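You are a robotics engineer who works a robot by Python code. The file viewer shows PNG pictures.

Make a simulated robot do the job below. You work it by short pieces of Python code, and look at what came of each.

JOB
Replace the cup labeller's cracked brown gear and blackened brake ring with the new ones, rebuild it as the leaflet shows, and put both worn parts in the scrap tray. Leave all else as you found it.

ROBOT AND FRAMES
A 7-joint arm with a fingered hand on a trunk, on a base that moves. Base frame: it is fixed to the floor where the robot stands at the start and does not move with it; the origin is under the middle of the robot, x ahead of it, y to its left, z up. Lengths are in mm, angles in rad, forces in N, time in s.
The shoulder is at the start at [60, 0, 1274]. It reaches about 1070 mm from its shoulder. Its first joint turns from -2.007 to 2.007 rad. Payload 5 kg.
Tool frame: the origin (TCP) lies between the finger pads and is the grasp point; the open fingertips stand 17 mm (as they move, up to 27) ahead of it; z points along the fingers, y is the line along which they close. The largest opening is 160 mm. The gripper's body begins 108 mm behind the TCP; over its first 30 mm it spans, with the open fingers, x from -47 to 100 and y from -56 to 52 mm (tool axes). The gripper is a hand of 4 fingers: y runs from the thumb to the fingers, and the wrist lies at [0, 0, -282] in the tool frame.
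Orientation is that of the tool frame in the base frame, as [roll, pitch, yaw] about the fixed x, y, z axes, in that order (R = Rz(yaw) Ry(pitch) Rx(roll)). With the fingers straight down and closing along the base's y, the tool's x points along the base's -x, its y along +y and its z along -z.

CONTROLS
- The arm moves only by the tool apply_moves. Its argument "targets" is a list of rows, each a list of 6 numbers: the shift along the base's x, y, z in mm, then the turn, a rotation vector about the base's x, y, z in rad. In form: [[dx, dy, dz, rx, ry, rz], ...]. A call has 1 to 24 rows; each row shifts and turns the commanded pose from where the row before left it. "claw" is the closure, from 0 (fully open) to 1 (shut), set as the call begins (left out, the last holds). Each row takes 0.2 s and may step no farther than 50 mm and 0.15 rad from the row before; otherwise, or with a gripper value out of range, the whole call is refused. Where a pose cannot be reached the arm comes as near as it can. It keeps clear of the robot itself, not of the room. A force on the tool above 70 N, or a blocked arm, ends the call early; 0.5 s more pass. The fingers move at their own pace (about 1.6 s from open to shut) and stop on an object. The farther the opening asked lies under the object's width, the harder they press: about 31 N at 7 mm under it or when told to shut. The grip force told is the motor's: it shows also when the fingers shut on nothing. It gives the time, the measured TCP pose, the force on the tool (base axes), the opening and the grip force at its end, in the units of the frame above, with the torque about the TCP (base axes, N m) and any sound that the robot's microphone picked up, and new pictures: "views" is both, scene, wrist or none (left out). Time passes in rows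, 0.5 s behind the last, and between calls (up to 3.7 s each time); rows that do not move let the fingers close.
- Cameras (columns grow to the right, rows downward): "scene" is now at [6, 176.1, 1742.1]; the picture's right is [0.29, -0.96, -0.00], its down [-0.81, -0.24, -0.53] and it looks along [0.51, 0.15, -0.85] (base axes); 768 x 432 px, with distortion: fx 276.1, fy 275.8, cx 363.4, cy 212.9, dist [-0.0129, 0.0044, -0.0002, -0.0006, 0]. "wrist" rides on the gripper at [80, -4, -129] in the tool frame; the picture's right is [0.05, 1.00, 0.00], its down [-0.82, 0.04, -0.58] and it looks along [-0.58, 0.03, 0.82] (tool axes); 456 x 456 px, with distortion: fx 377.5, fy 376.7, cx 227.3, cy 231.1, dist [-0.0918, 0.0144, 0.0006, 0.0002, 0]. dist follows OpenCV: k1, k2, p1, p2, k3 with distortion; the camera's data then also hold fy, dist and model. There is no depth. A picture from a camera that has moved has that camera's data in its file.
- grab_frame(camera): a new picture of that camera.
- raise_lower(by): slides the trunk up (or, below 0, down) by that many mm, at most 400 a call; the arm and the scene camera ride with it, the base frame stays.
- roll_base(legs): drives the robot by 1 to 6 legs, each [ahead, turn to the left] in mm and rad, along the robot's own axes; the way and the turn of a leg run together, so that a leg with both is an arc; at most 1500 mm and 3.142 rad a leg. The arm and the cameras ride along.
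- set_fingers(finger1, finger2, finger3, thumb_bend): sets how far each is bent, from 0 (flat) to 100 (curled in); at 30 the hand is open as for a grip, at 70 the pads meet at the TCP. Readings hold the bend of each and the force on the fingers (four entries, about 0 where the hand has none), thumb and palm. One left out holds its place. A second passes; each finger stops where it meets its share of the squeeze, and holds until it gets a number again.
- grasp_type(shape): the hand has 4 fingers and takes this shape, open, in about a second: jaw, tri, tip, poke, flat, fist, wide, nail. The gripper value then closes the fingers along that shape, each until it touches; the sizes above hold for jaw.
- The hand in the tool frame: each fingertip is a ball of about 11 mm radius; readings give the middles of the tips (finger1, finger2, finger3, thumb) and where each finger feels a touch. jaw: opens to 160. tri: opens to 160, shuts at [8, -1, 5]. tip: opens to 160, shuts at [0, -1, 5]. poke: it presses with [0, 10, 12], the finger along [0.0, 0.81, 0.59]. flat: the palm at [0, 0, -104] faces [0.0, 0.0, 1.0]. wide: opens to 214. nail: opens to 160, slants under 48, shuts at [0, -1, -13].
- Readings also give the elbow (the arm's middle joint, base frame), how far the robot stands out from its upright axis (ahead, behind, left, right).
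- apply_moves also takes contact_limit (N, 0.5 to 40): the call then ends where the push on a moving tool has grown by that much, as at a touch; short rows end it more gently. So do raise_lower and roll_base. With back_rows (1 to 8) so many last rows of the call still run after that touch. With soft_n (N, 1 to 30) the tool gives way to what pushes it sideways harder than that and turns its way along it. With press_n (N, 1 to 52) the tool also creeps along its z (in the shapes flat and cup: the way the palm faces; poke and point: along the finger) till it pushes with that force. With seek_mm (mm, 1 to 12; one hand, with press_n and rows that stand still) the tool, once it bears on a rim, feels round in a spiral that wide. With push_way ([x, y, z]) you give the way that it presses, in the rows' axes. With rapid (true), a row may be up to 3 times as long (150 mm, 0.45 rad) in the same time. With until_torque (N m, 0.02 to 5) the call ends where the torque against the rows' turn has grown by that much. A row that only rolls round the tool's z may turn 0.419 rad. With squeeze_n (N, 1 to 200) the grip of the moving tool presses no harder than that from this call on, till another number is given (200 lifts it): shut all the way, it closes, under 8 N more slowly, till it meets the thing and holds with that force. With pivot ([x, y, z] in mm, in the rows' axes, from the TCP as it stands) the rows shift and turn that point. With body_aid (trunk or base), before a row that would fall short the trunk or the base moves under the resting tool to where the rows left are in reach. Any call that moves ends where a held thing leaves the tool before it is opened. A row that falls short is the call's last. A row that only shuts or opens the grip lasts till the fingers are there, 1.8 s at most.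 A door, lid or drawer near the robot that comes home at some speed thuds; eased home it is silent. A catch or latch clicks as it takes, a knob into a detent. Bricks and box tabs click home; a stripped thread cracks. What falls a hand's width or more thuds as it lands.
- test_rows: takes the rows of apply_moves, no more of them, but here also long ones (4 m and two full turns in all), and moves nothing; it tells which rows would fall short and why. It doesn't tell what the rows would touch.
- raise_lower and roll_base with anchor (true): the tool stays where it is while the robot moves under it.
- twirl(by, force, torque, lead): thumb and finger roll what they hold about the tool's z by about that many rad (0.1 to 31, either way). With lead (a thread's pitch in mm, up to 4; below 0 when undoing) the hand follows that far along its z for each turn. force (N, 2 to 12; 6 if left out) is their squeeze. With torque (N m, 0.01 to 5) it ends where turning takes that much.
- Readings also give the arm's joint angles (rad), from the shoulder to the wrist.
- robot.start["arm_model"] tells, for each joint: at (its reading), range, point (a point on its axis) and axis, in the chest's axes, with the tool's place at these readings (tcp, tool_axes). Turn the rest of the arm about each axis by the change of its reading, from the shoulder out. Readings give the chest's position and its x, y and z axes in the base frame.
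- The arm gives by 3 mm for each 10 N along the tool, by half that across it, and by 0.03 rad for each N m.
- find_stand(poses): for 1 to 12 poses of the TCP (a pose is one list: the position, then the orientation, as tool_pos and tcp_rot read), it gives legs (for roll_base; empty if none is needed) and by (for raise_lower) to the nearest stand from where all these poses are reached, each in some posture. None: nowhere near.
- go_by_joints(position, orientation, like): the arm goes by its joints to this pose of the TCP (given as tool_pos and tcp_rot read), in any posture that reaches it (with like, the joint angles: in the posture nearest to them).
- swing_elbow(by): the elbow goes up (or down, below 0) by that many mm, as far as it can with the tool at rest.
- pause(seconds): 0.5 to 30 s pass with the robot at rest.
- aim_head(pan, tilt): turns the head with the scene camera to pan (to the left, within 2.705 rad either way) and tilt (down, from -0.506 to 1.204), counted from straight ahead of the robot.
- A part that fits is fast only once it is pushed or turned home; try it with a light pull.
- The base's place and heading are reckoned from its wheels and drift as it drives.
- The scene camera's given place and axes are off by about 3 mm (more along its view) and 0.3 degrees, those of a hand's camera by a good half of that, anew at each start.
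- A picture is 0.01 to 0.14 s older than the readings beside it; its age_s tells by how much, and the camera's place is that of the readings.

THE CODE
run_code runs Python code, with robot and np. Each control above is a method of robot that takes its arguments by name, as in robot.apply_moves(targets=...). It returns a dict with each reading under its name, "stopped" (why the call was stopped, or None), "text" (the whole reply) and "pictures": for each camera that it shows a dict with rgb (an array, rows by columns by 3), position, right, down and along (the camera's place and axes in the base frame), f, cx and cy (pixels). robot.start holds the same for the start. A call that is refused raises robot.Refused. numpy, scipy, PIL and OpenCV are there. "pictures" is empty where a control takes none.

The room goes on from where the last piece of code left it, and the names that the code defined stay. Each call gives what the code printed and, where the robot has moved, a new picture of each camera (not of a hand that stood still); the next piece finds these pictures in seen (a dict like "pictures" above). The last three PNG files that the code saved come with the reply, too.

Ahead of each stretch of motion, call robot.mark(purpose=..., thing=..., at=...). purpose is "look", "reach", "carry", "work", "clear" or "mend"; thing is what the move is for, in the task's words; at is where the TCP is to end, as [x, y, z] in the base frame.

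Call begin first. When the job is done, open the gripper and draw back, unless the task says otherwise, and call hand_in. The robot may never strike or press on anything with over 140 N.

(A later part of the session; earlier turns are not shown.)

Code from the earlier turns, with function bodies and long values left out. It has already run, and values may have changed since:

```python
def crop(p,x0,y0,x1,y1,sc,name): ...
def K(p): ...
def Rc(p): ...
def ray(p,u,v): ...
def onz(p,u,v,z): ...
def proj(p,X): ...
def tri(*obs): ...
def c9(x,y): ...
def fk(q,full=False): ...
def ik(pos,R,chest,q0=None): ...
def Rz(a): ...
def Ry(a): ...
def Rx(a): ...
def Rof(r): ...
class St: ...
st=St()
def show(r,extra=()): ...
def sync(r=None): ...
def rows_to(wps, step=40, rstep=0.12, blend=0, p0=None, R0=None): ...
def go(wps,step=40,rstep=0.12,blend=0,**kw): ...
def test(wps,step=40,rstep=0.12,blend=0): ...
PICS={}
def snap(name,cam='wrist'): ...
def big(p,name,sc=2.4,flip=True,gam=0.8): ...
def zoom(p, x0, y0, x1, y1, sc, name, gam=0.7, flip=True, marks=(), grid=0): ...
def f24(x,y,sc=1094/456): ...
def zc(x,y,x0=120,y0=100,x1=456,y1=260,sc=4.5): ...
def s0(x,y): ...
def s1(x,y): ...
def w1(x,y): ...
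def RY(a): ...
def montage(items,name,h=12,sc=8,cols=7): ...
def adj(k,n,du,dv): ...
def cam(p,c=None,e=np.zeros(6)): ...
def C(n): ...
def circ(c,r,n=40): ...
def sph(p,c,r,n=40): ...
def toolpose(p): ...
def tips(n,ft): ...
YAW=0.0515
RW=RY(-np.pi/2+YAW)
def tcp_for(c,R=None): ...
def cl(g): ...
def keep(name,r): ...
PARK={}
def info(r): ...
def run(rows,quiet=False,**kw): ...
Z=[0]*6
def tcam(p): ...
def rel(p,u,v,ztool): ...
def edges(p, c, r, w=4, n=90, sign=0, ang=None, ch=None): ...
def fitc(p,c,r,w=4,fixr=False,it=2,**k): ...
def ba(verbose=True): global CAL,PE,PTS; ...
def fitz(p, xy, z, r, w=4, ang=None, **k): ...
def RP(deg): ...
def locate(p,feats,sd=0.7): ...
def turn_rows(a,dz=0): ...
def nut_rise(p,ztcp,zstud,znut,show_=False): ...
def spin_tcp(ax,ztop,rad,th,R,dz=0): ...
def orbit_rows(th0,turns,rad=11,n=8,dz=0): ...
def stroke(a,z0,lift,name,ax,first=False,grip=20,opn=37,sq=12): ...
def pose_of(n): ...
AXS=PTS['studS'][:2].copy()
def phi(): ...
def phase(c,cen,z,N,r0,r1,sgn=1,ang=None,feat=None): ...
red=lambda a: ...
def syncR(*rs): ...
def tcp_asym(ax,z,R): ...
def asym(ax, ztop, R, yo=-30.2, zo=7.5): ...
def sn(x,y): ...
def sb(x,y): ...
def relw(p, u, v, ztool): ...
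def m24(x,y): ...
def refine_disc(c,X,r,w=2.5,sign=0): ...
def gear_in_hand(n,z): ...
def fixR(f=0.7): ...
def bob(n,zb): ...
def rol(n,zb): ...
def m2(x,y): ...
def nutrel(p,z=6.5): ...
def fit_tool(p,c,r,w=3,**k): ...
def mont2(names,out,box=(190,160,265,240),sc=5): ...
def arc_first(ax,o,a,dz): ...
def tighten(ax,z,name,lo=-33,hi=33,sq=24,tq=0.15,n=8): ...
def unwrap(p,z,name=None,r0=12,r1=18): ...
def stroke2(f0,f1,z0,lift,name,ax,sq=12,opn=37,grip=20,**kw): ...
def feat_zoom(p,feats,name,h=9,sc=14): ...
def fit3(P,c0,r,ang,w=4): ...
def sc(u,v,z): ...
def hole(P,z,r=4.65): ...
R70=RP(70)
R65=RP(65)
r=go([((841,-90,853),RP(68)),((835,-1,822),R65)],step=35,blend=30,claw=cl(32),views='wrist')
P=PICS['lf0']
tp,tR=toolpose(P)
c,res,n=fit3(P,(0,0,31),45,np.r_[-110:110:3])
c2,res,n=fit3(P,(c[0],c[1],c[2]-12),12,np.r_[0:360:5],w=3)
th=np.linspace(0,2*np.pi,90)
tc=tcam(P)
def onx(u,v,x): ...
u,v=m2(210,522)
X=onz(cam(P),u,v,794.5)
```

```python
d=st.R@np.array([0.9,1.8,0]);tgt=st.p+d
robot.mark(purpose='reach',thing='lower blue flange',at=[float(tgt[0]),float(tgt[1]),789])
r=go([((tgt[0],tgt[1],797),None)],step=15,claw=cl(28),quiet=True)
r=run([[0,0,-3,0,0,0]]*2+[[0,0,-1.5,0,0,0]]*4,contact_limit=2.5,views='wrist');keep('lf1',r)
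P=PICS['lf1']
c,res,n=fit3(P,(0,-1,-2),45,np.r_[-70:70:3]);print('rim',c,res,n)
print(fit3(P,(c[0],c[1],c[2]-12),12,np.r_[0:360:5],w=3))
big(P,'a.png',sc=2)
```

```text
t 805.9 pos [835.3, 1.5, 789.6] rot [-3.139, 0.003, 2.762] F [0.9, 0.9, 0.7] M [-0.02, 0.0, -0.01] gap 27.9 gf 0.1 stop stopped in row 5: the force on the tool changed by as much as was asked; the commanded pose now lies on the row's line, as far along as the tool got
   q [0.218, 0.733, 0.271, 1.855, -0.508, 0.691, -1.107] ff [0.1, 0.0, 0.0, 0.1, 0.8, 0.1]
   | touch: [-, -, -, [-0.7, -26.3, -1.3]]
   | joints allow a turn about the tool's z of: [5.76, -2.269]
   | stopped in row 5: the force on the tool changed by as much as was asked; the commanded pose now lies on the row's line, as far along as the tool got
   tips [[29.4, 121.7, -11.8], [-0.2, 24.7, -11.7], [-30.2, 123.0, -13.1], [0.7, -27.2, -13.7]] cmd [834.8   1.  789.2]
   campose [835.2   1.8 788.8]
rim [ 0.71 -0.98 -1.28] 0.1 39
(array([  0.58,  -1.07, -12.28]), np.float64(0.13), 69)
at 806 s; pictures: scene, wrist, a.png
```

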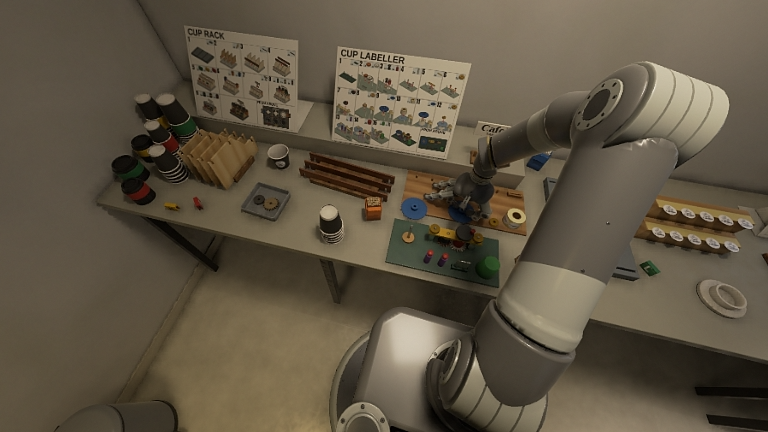

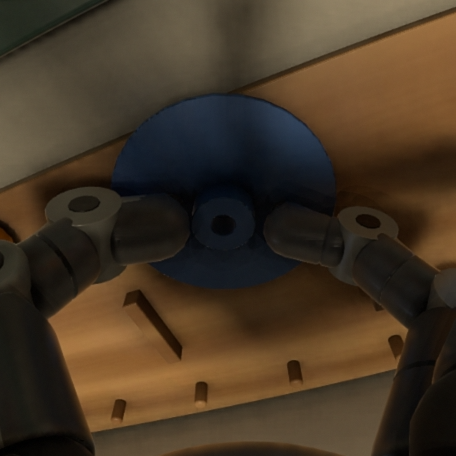

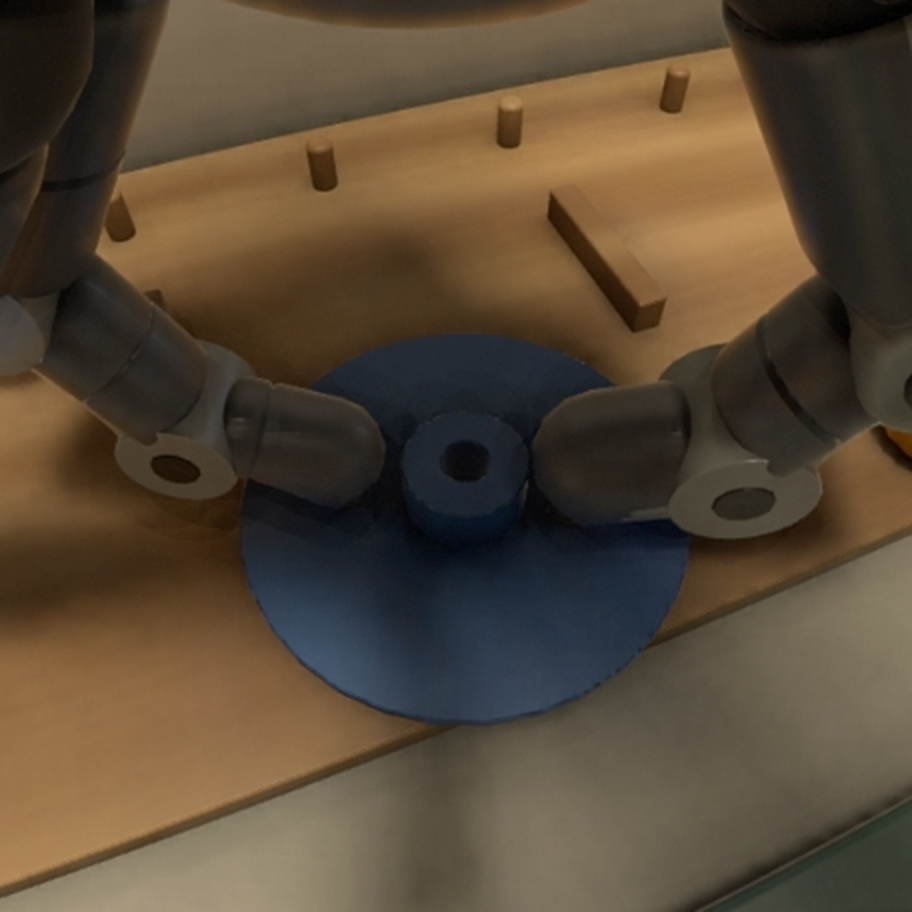

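```python
r=run([Z],claw=1,squeeze_n=5,views='wrist');keep('lf2',r)
if not r['stopped']:
    robot.mark(purpose='carry',thing='lower blue flange',at=[835,1,811])
    r=run([[0,0,z,0,0,0] for z in (2,2,2.5,4,6,5)],squeeze_n=6,views='wrist');keep('lf3',r)
for k in ('lf2','lf3'):
    P=PICS[k]
    c,res,n=fit3(P,(0.5,-1,-1),45,np.r_[-70:70:3]);print(k,'rim',c,res,n)
    print(fit3(P,(c[0],c[1],c[2]-12),12,np.r_[0:360:5],w=3))
big(P,'a.png',sc=2)
```

```text
t 806.8 pos [835.2, 1.5, 789.3] rot [-3.139, 0.003, 2.762] F [-0.6, 0.5, -0.6] M [0.02, 0.03, 0.0] gap 21.3 gf 4.5 stop None
   q [0.218, 0.735, 0.271, 1.855, -0.508, 0.689, -1.107] ff [0.1, 3.0, 0.0, 0.0, 2.9, 0.0]
   | mean force: [0.3, 0.14, 0.73]
   | touch: [-, [2.1, 10.4, -12.8], -, [1.0, -12.9, -11.9]]
   | joints allow a turn about the tool's z of: [5.76, -2.269]
   tips [[30.5, 120.6, -10.2], [0.0, 19.1, -11.3], [-30.3, 119.4, -10.0], [0.0, -24.5, -13.9]] cmd [834.8   1.  789.2]
   campose [835.1   1.8 788.5]
t 808.4 pos [835.4, 1.5, 811.3] rot [-3.139, 0.003, 2.762] F [-0.6, -0.5, -0.1] M [0.02, -0.02, 0.02] gap 18.6 gf 5.8 stop None
   q [0.23, 0.689, 0.286, 1.866, -0.503, 0.731, -1.131] ff [0.0, 4.9, 0.0, 0.1, 5.0, 0.0]
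   | touch: [-, [2.1, 10.4, -11.6], -, [0.6, -13.5, -12.8]]
   | joints allow a turn about the tool's z of: [5.76, -2.269]
   tips [[29.6, 97.3, 4.4], [0.0, 19.1, -11.3], [-30.2, 108.0, -0.4], [0.2, -23.4, -15.0]] cmd [834.8   1.  810.7]
   campose [833.2   0.7 812. ]
lf2 rim [ 0.94 -0.39  0.43] 0.1 41
(array([  0.67,  -0.46, -12.69]), np.float64(0.17), 58)
lf3 rim [ 0.94 -0.18  1.28] 0.1 37
(array([-1.88, -0.34, -7.63]), np.float64(0.18), 38)
at 808 s; pictures: scene, wrist, a.png
```

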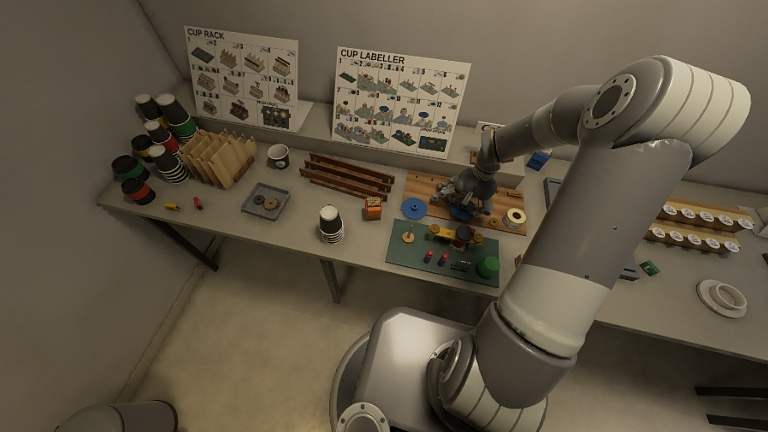

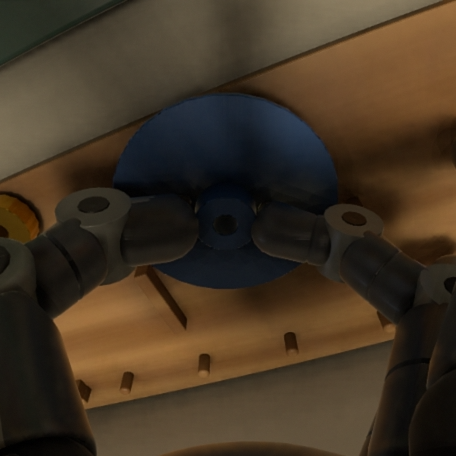

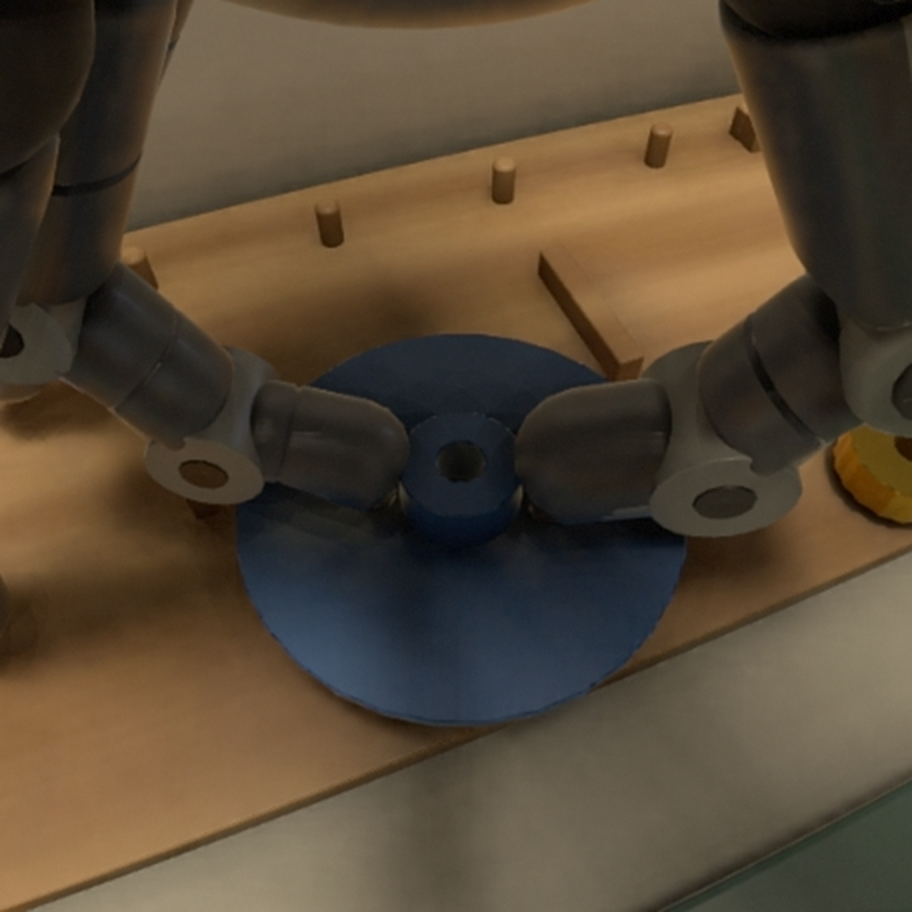

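```python
o=np.array([0.7,-0.3,0]);tg=np.r_[AXS,0]-RW@o
robot.mark(purpose='carry',thing='lower blue flange',at=[float(tg[0]),float(tg[1]),884])
r=go([((822,30,858),RP(55)),((745,135,890),RP(15)),((tg[0],tg[1],885),RW)],step=24,rstep=0.11,blend=45,views='wrist');keep('lf4',r)
P=PICS['lf4']
c,res,n=fit3(P,(0.9,-0.2,1),45,np.r_[-70:70:3]);print('rim',c,res,n)
syncR(r)
big(P,'a.png',sc=2)
mont2(['lf1','lf2','lf3','lf4'],'b.png',box=(185,180,265,265),sc=4)
```

```text
t 811.5 pos [678.6, 153.9, 886.5] rot [-3.14, -0.001, 1.622] F [0.3, 0.0, 0.2] M [0.0, 0.0, -0.02] gap 18.6 gf 5.9 stop None
   q [-0.265, 0.3, 0.133, 2.253, -0.246, 0.689, 0.218] ff [0.0, 4.8, 0.1, 0.0, 5.0, 0.0]
   | touch: [-, [2.5, 11.6, -12.8], -, [1.0, -13.1, -12.7]]
   | joints allow a turn about the tool's z of: [4.712, -3.84]
   tips [[29.7, 95.1, 3.8], [0.0, 19.1, -11.3], [-30.2, 108.0, -0.4], [0.2, -23.4, -15.0]] cmd [679.5 153.6 885. ]
   campose [679.  153.6 886.4]
rim [ 0.76 -0.16  3.15] 0.11 39
R err [-0.0, 0.0018, 0.0001]
at 811 s; pictures: scene, wrist, a.png, b.png
```

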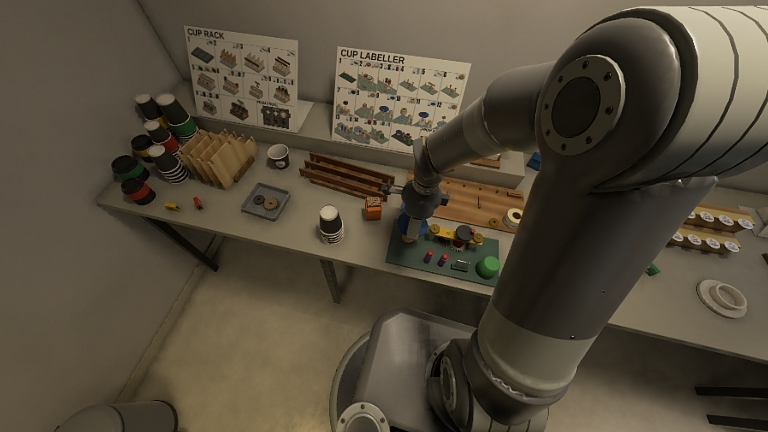

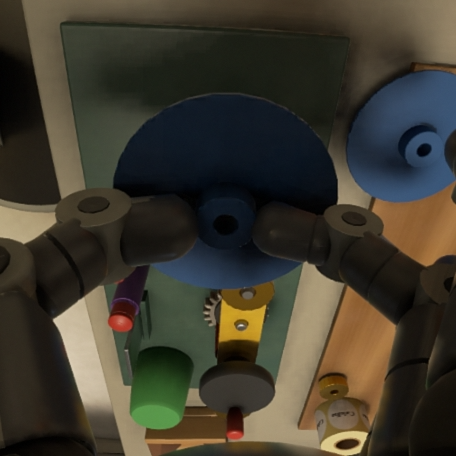

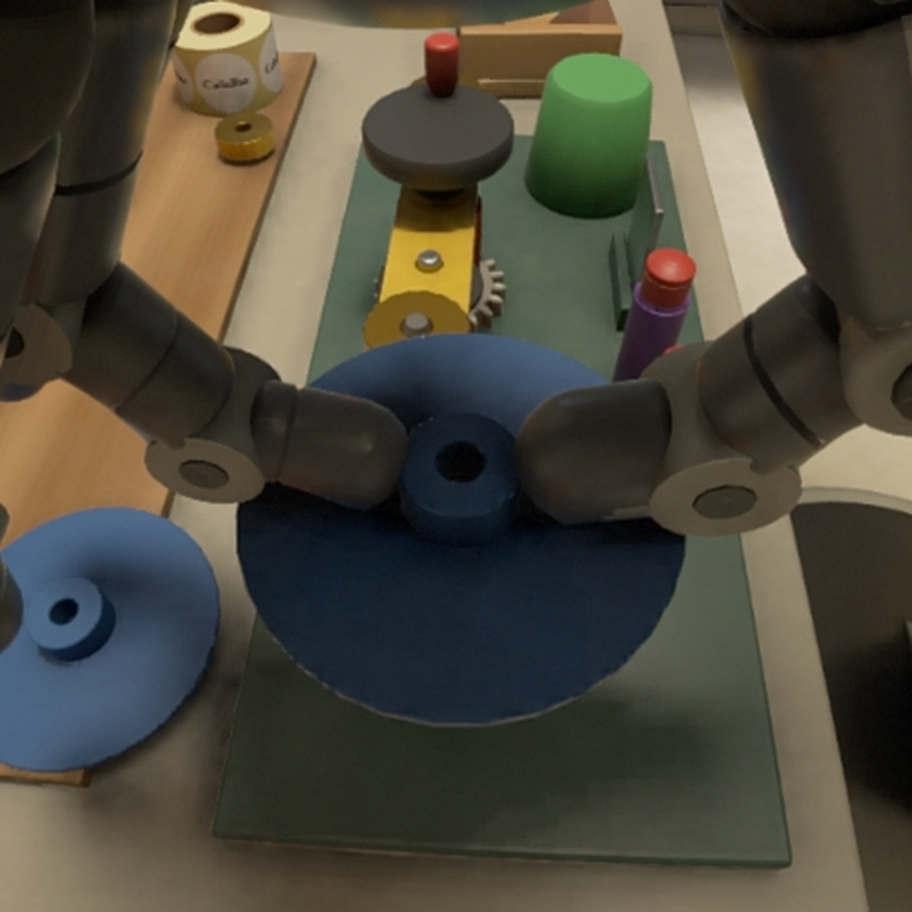

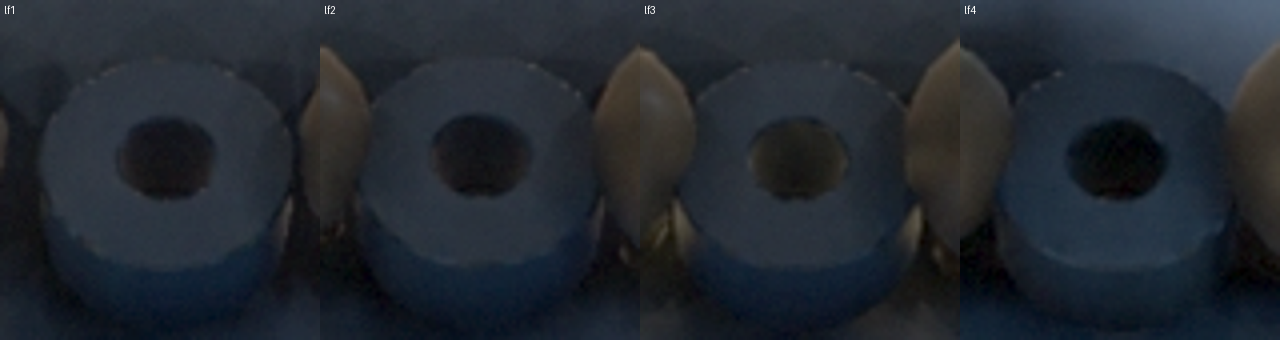

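```python
P=PICS['lf4']
f={'studL':m2(416,323),'studM':m2(429,258),'pBL':m2(215,833),'pFL':m2(790,860),'bFR':m2(316,55)}
feat_zoom(P,f,'a.png')
c_,tp,res=locate(P,f);print(tp,res)
print({k:np.round(proj(cam(P),PTS[k]),1).tolist() for k in f},f)
for z in (-12.4,-11.5): print(fitc(tcam(P),(0.6,-0.4,z),4.65,2,fixr=True,ang=np.r_[0:360:5]), fitc(tcam(P),(0.6,-0.4,z+12),45,3,fixr=True,ang=np.r_[-70:70:3,140:220:3]))
print(fit3(P,(0.7,-0.3,0),45,np.r_[-70:70:3,135:225:3]))
```

```text
[678.38 153.22 886.49] [ 0.   0.4  0.3 -0.4 -0.6  0.2 -0.1 -0.3  0.7  0.2]
{'studL': [246.6, 295.1], 'studM': [240.6, 326.8], 'pBL': [346.1, 39.8], 'pFL': [59.3, 26.5], 'bFR': [298.2, 428.6]} {'studL': (247.5, 294.0), 'studM': (241.0, 326.5), 'pBL': (348.0, 39.0), 'pFL': (60.5, 25.5), 'bFR': (297.5, 428.0)}
(array([  0.85,  -0.13, -12.4 ]), 4.65, 0.12, 72) (array([ 0.81, -0.41, -0.4 ]), 45, 0.16, 63)
(array([  0.23,  -0.1 , -11.5 ]), 4.65, 0.1, 72) (array([ 0.4 , -0.34,  0.5 ]), 45, 0.16, 74)
(array([ 0.63, -0.4 , -0.05]), np.float64(0.1), 76)
at 811 s; pictures: a.png
```

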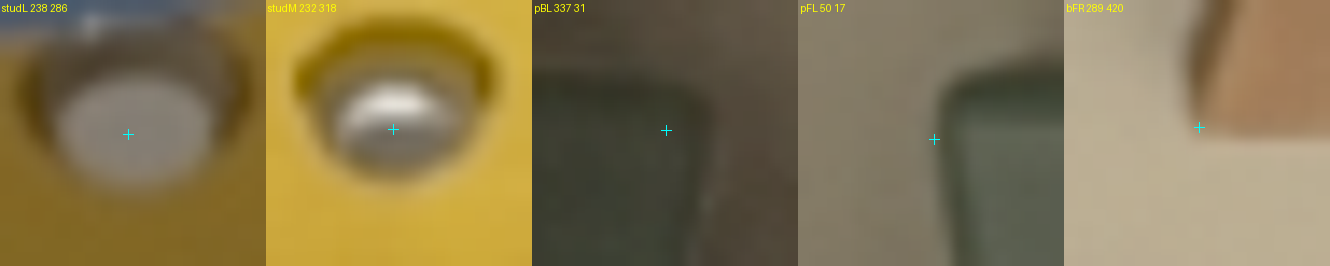

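```python
f={'studL':(247.1,294.9),'studM':(240.7,326.6),'pBL':(348.7,38.4),'pFL':(60.0,25.0),'bFR':(297.9,429.0)}
c_,tp,res=locate(P,f);print(tp,res)
Rm=toolpose(P)[1]
b=tp+Rm@np.array([0.6,-0.3,3]);print('bore',b,'err',AXS-b[:2], 'meas',st.m,'cmd',st.p)
```

```text
[678.64 152.78 885.78] [ 0.3 -0.   0.4  0.1 -0.9  0.4 -0.2 -0.4  0.3 -0.1]
bore [678.3  153.36 882.78] err [0.83 0.95] meas [678.81 153.75 886.43] cmd [679.47 153.62 885.  ]
at 811 s; pictures: none, as the robot has not moved
```

```python
robot.mark(purpose='carry',thing='lower blue flange',at=[679.5,153.7,808])
r=run([[0.55,0.5,-3,0,0,0]]+[[0,0,-2.5,0,0,0]]*4+[[0,0,-4,0,0,0]]*3,contact_limit=2,views='wrist');keep('lf5',r)
P=PICS['lf5']
print(fit3(P,(0.7,-0.3,0),45,np.r_[-70:70:3,135:225:3]))
big(P,'a.png',sc=2)
```

```text
t 813.6 pos [678.1, 154.5, 860.6] rot [-3.14, -0.001, 1.624] F [-0.3, 0.4, -0.4] M [0.01, 0.02, 0.0] gap 18.6 gf 5.5 stop None
   q [-0.274, 0.361, 0.124, 2.257, -0.243, 0.614, 0.253] ff [0.0, 5.1, 0.1, 0.0, 5.1, 0.0]
   | touch: [-, [1.7, 11.2, -11.8], -, [0.9, -12.8, -13.4]]
   | joints allow a turn about the tool's z of: [4.712, -3.84]
   tips [[29.7, 95.1, 3.8], [0.0, 19.1, -11.3], [-30.2, 108.0, -0.4], [0.2, -23.4, -15.0]] cmd [680.  154.1 860. ]
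   campose [679.  154.8 859.5]
(array([ 1.84, -0.29, -2.03]), np.float64(0.13), 59)
at 814 s; pictures: scene, wrist, a.png
```

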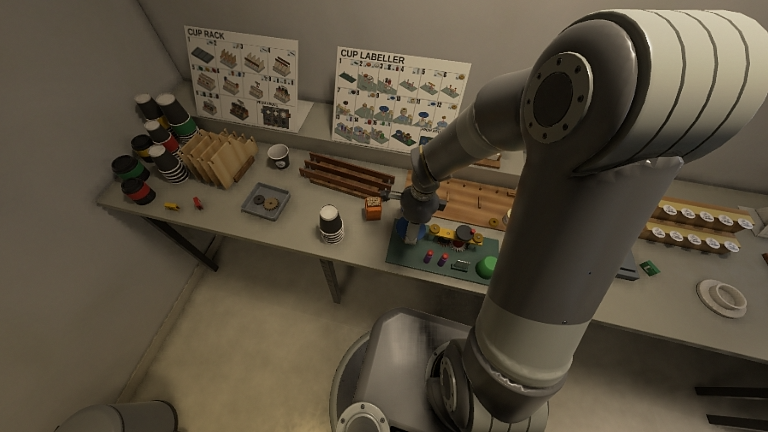

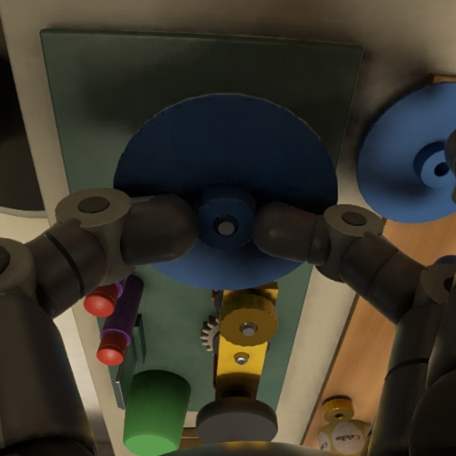

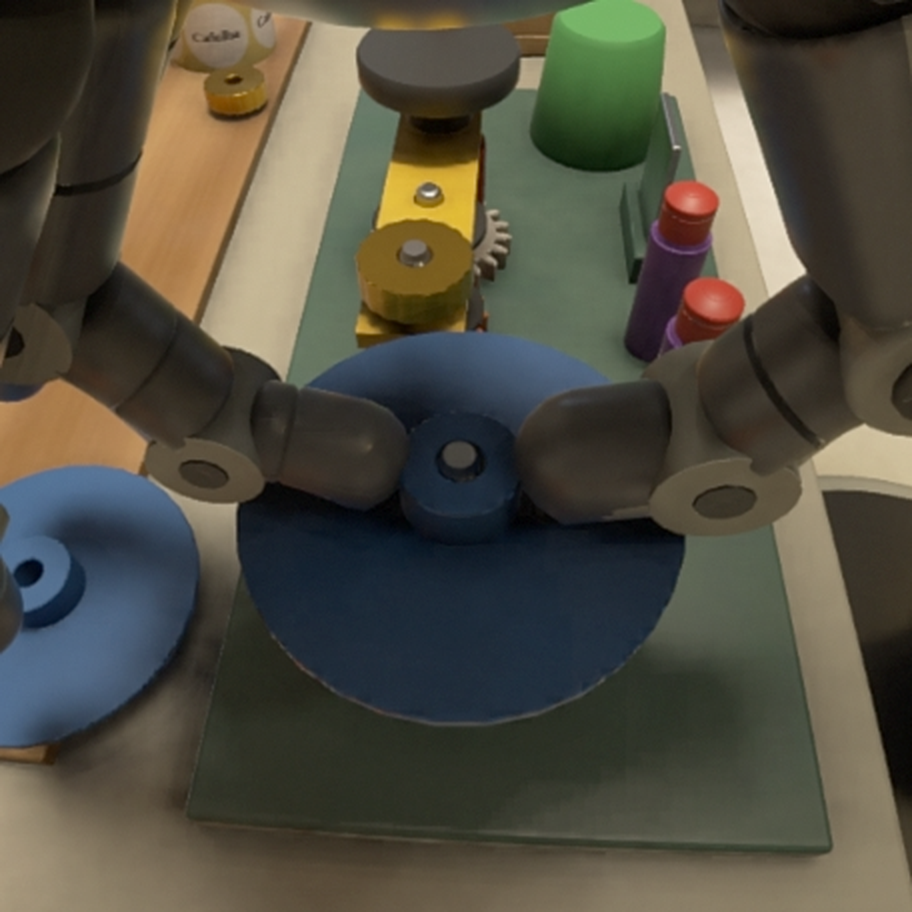

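```python
r=go([((680.1,154.0,807.2),None)],step=5,contact_limit=3,views='wrist');keep('lf6',r)
P=PICS['lf6']
print(fit3(P,(0.7,-0.3,0),45,np.r_[-70:70:3,135:225:3]))
big(P,'a.png',sc=2)
```

```text
t 814.6 pos [679.4, 154.5, 858.4] rot [-3.14, -0.001, 1.624] F [-0.1, 0.6, -0.2] M [0.02, 0.01, 0.0] gap 18.5 gf 6.8 stop stopped in row 3: the force on the tool changed by as much as was asked; the commanded pose now lies on the row's line, as far along as the tool got
   q [-0.276, 0.368, 0.124, 2.258, -0.241, 0.604, 0.257] ff [0.1, 4.9, 0.0, 0.0, 5.2, 0.0]
   | touch: [-, [0.8, 11.3, -12.1], -, [1.4, -13.2, -13.4]]
   | joints allow a turn about the tool's z of: [4.538, -3.84]
   | stopped in row 3: the force on the tool changed by as much as was asked; the commanded pose now lies on the row's line, as far along as the tool got
   tips [[29.7, 95.1, 3.8], [0.0, 19.1, -11.3], [-30.2, 108.0, -0.4], [0.2, -23.4, -15.0]] cmd [680.  154.1 857.6]
   campose [679.9 155.6 856.8]
(array([ 1.87, -0.3 , -2.44]), np.float64(0.11), 56)
at 815 s; pictures: scene, wrist, a.png
```

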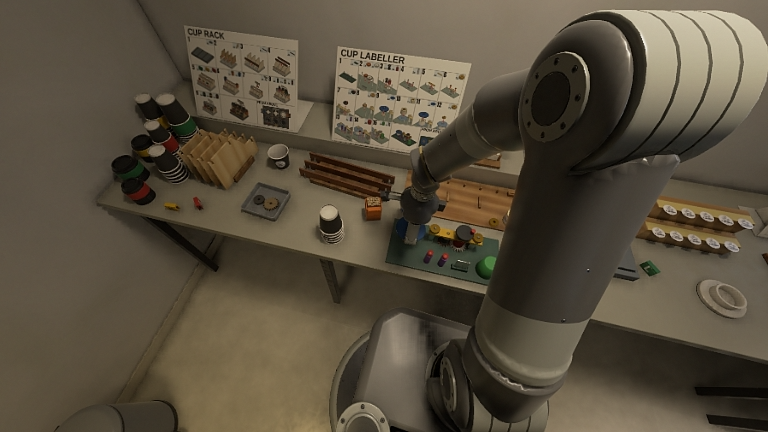

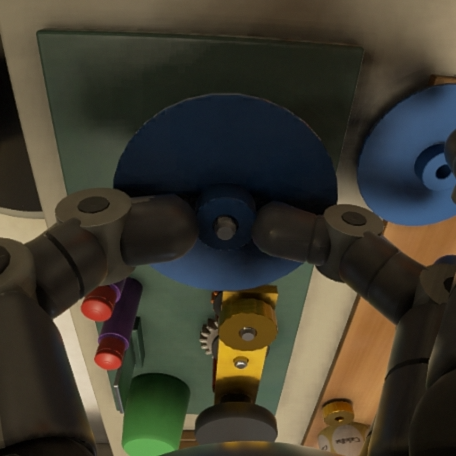

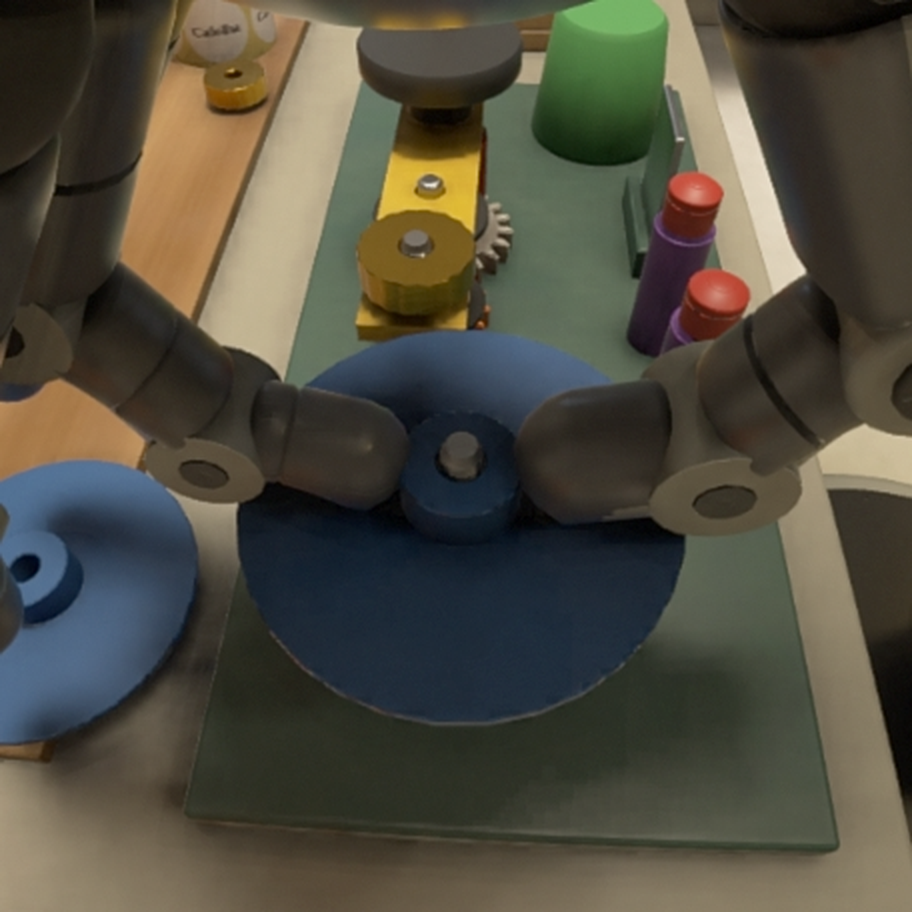

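```python
mont2(['lf4','lf5','lf6'],'b.png',box=(200,200,250,250),sc=9)
for k in ('lf5','lf6'):
    P=PICS[k];tp,tR=toolpose(P)
    print(k,tp, fitc(tcam(P),(0.8,-0.3,-12.6),4.65,2,fixr=True,ang=np.r_[-100:100:5]))
    zt=tp[2]-874.9
    print(fitc(tcam(P),(0.3,0,zt),2.9,2,ang=np.r_[0:360:8]))
print(st.r['text'])
```

```text
lf5 [678.96 154.79 859.48] (array([  0.99,  -0.13, -12.6 ]), 4.65, 0.07, 40)
(array([  1.36,   0.  , -15.42]), np.float64(3.05), 0.04, 45)
lf6 [679.92 155.57 856.75] (array([  0.96,  -0.21, -12.6 ]), 4.65, 0.07, 19)
(array([  1.  ,  -0.37, -18.15]), np.float64(3.01), 0.05, 42)
time_s: 814.6
tool_pos: [679.4, 154.5, 858.4]
tcp_rot: [-3.14, -0.001, 1.624]
force: [-0.1, 0.6, -0.2]
moment: [0.02, 0.01, 0.0]
finger_gap: 18.5
finger_force: 6.8
shape: nail
bend: [27.0, 71.0, 15.0, 55.0]
finger forces: [0.1, 4.9, 0.0, 0.0, 5.2, 0.0]
fingertips: [[29.7, 95.1, 3.8], [0.0, 19.1, -11.3], [-30.2, 108.0, -0.4], [0.2, -23.4, -15.0]]
touch: [-, [0.8, 11.3, -12.1], -, [1.4, -13.2, -13.4]]
joint angles: [-0.276, 0.368, 0.124, 2.258, -0.241, 0.604, 0.257]
elbow: [475.7, 54.5, 1461.1]
joints allow a turn about the tool's z of: [4.538, -3.84]
trunk travel left (down, up): [-723.0, 267.0]
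robot x, y, heading: [244.0, 0.9, -0.001]
stands out: [558.0, 302.0, 345.0, 345.0]
chest position: [245.9, 2.7, 1115.0]
chest axes: [[1.0, 0.0003, -0.0004], [-0.0003, 1.0, -0.0002], [0.0004, 0.0002, 1.0]]
head pan, tilt: [0.29, 1.014]
stopped in row 3: the force on the tool changed by as much as was asked; the commanded pose now lies on the row's line, as far along as the tool got
at 815 s; pictures: b.png
```

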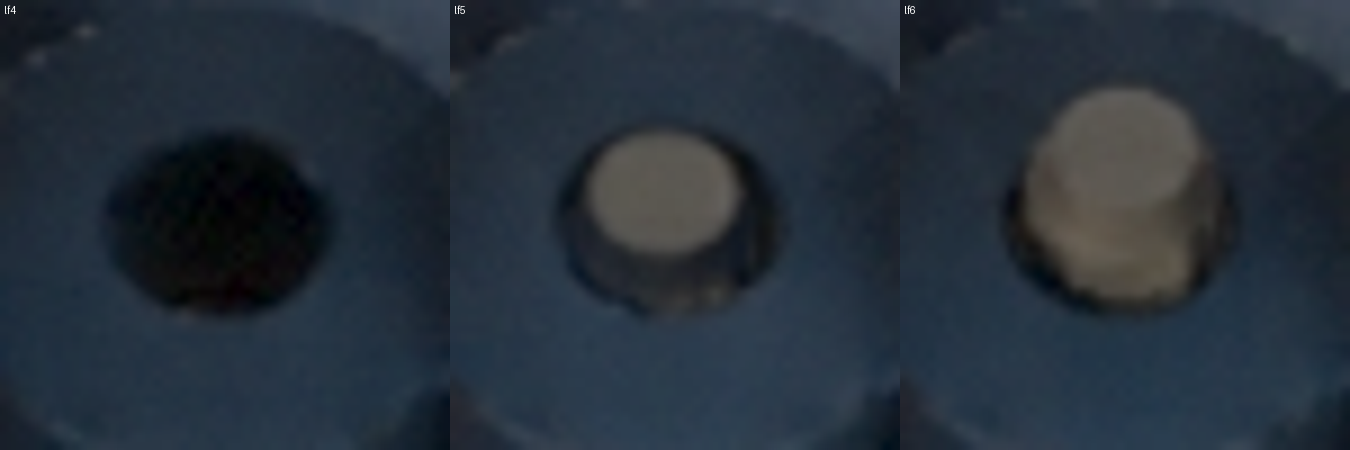

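```python
r=go([((680.0,154.1,807.2),None)],step=4.5,contact_limit=4.5,views='wrist');keep('lf7',r)
P=PICS['lf7']
print(fit3(P,(0.7,-0.3,0),45,np.r_[-70:70:3,135:225:3]))
big(P,'a.png',sc=2)
```

```text
t 817.6 pos [679.8, 154.2, 808.7] rot [-3.14, -0.001, 1.624] F [-0.4, -0.9, 0.5] M [0.05, -0.01, -0.02] gap 18.5 gf 6.4 stop None
   q [-0.297, 0.489, 0.098, 2.257, -0.232, 0.464, 0.319] ff [0.0, 4.9, 0.0, 0.0, 5.1, 0.1]
   | touch: [-, [0.7, 10.2, -12.0], -, [1.0, -13.1, -13.4]]
   | joints allow a turn about the tool's z of: [4.538, -4.014]
   tips [[29.7, 95.1, 3.8], [0.0, 19.1, -11.3], [-30.2, 108.0, -0.4], [0.2, -23.4, -15.0]] cmd [680.  154.1 807.2]
   campose [680.2 154.3 808. ]
(array([ 1.77, -0.4 , -1.69]), np.float64(0.14), 68)
at 818 s; pictures: scene, wrist, a.png
```

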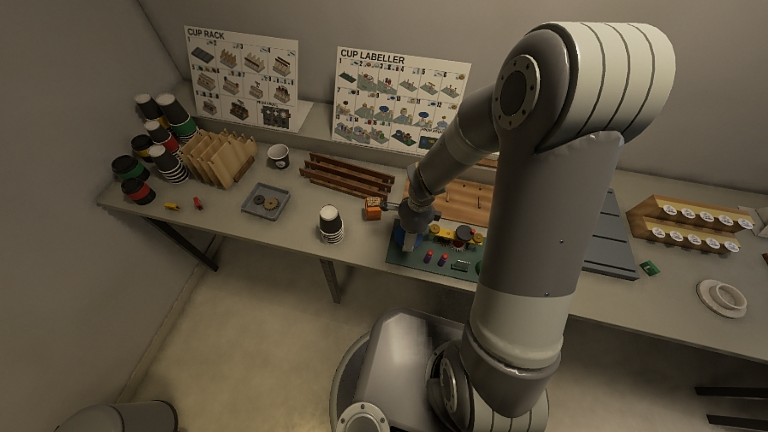

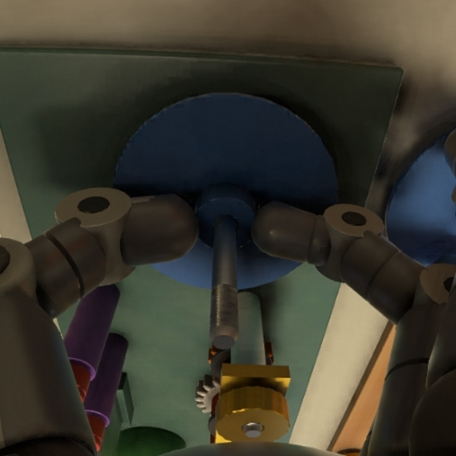

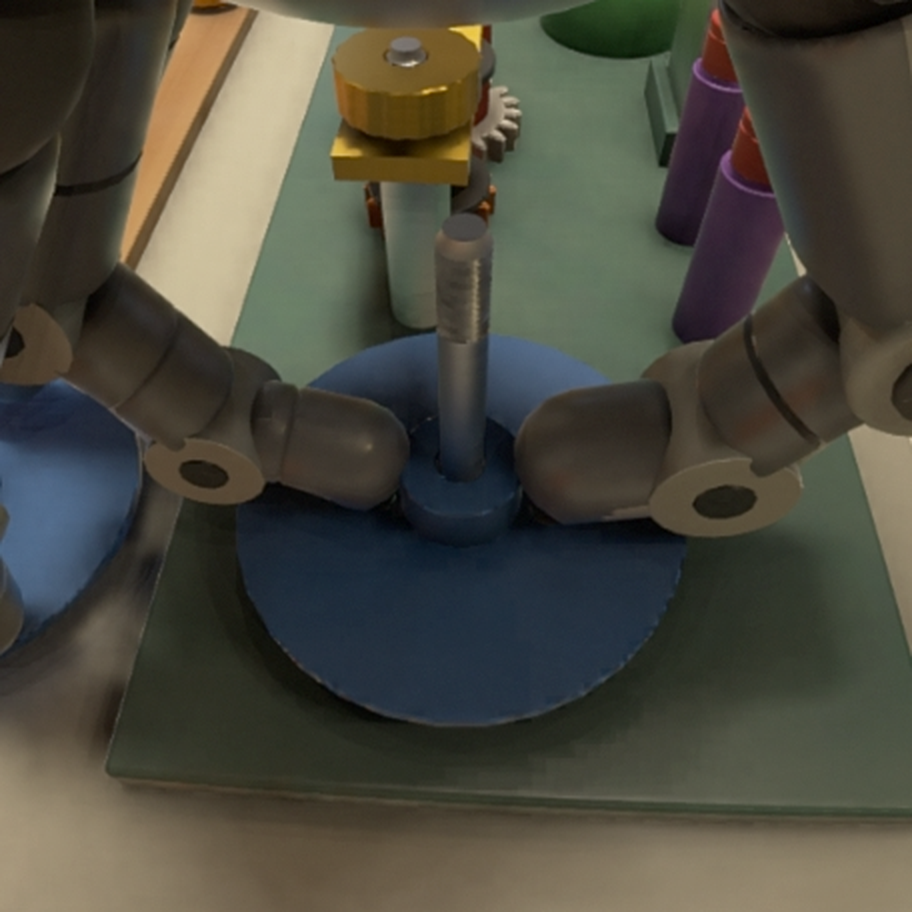

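```python
robot.mark(purpose='clear',thing='lower blue flange',at=[680,154,885])
r=run([[0,0,-1.2,0,0,0]],claw=cl(38),views='wrist');keep('lf8',r)
P=PICS['lf8'];tp,tR=toolpose(P)
c,res,n=fit3(P,(1,-0.3,4),45,np.r_[-70:70:3,135:225:3]);print(c,res,n,tp+tR@c, st.m+tR@c)
print(fit3(P,(c[0],c[1],c[2]-12),12,np.r_[-120:120:5],w=3))
big(P,'a.png',sc=2)
```

```text
t 818.2 pos [679.5, 153.9, 807.2] rot [-3.14, -0.001, 1.624] F [-0.2, 0.4, 0.0] M [0.03, -0.01, 0.0] gap 20.6 gf 0.1 stop None
   q [-0.298, 0.492, 0.098, 2.257, -0.232, 0.459, 0.321] ff [0.0, 0.2, 0.0, 0.0, 0.3, 0.1]
   | joints allow a turn about the tool's z of: [4.538, -4.014]
   tips [[29.7, 95.1, 3.8], [0.0, 20.6, -11.3], [-30.2, 108.0, -0.4], [0.3, -25.3, -14.8]] cmd [680.  154.1 806. ]
   campose [679.8 154.5 807.2]
[ 0.52 -0.12  4.18] 0.11 66 [679.61 155.   803.04] [679.48 154.7  803.03]
(array([  3.9 ,  -0.15, -11.98]), np.float64(0.15), 31)
at 818 s; pictures: scene, wrist, a.png
```

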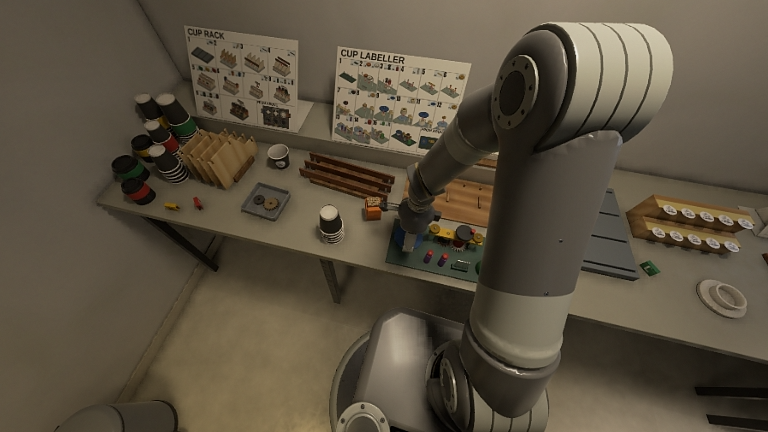

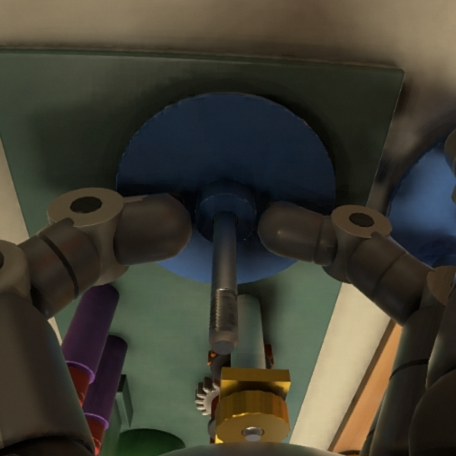

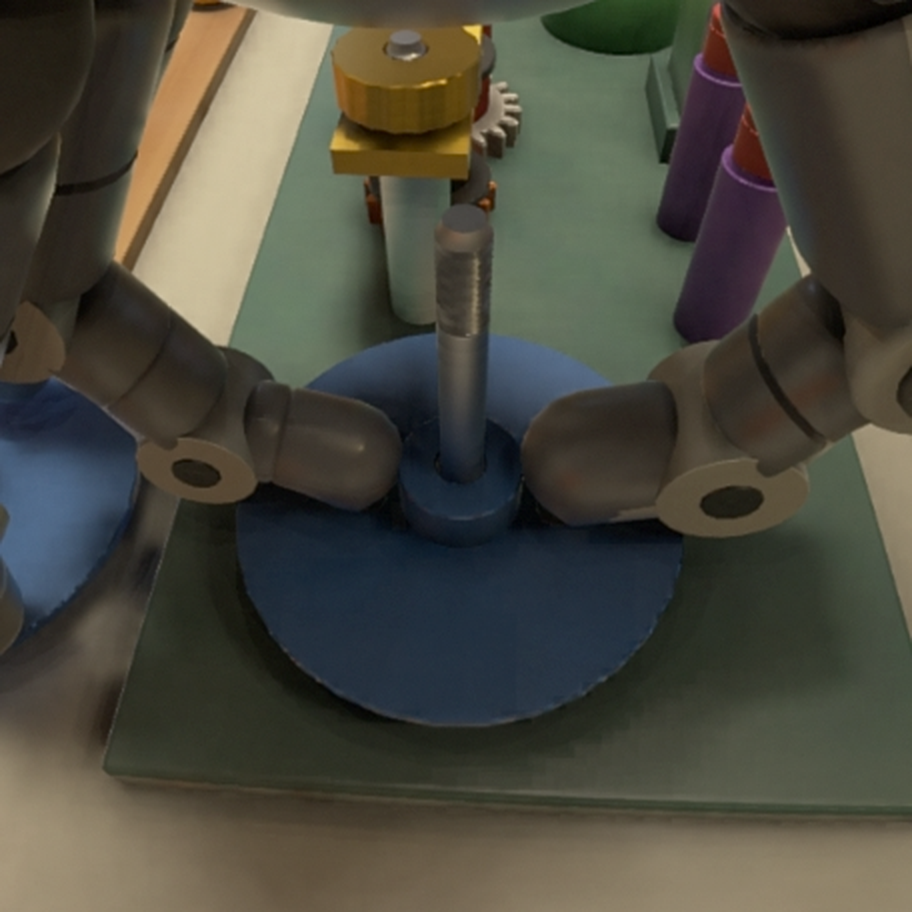

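```python
P=snap('lf9');tp,tR=toolpose(P)
c,res,n=fit3(P,(1,-0.3,4),45,np.r_[-70:70:3,135:225:3]);print(c,res,n,tp+tR@c, st.m+tR@c)
big(P,'a.png',sc=2)
mont2(['lf7','lf8','lf9'],'b.png',box=(180,170,270,300),sc=4)
```

```text
[ 0.71 -0.22  3.34] 0.14 74 [679.62 155.25 803.8 ] [679.37 154.89 803.87]
at 819 s; pictures: a.png, b.png
```

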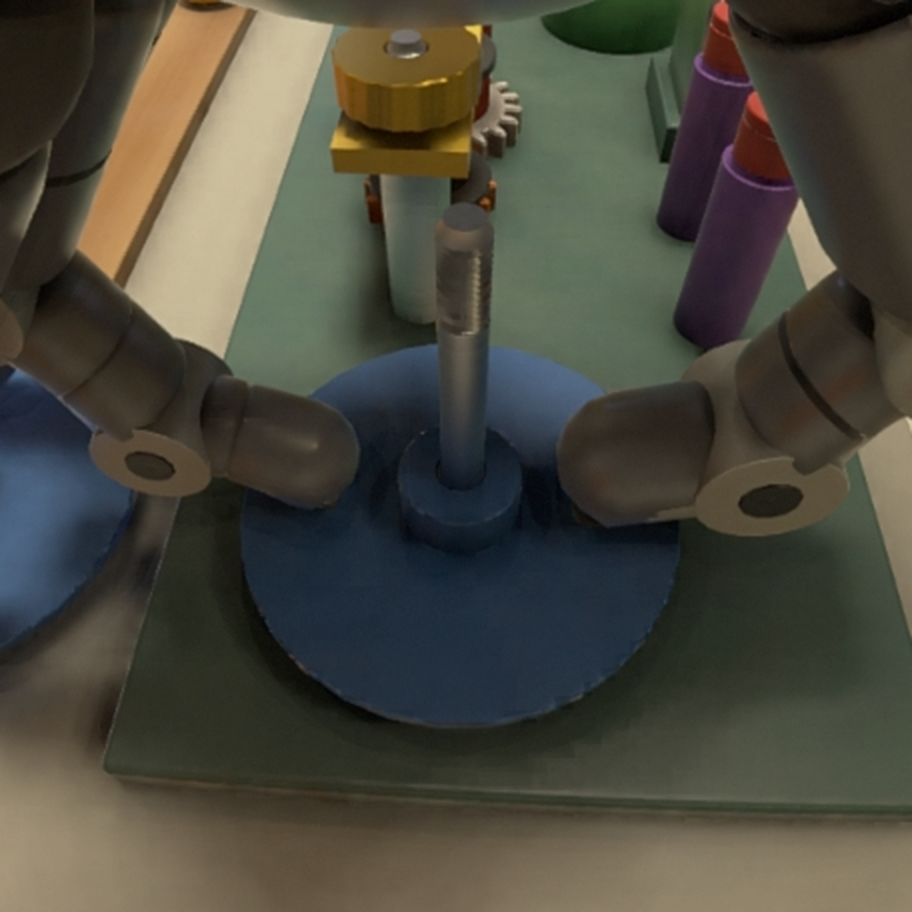

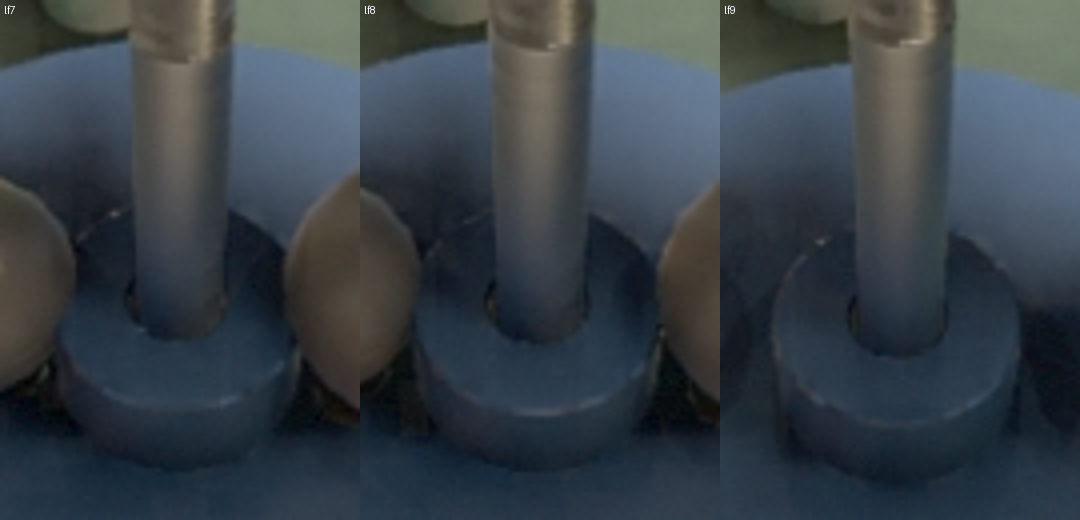

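```python
r=go([((680,154.1,884),None)],step=36,quiet=True)
print(r['stopped'],r['force'])
robot.mark(purpose='reach',thing='label roll',at=[844.5,-164.7,812])
r=go([((790,115,893),RP(22)),((844.5,-150,872),R70),((844.6,-164.8,848),R70)],step=42,rstep=0.13,blend=60,claw=cl(72),views='wrist');keep('rm0',r)
P=PICS['rm0'];tp,tR=toolpose(P)
c,res,n=fit3(P,(0,0,21),29.3,np.r_[0:360:4]);print(c,res,n,tp+tR@c,st.m+tR@c)
syncR(r)
big(P,'a.png',sc=2)
```

```text
None [1.0, 0.6, -0.5]
t 822.6 pos [845.4, -164.0, 849.9] rot [-3.141, -0.002, 2.842] F [0.5, -0.2, -0.3] M [0.03, -0.03, -0.03] gap 72.2 gf 0.0 stop None
   q [0.508, 0.684, 0.276, 1.733, -0.489, 0.887, -1.611] ff [0.1, 0.0, 0.0, 0.0, 0.0, 0.1]
   | joints allow a turn about the tool's z of: [6.283, -1.745]
   tips [[30.3, 124.0, -14.3], [0.0, 46.8, 6.8], [-30.2, 125.0, -15.8], [-0.1, -48.7, 3.6]] cmd [ 844.6 -164.8  848. ]
   campose [ 844.4 -165.   848.8]
[ 0.88 -0.9  24.18] 0.1 81 [ 843.2  -165.65  824.6 ] [ 843.72 -165.17  825.16]
R err [-0.0016, 0.0023, -0.0004]
at 823 s; pictures: scene, wrist, a.png
```

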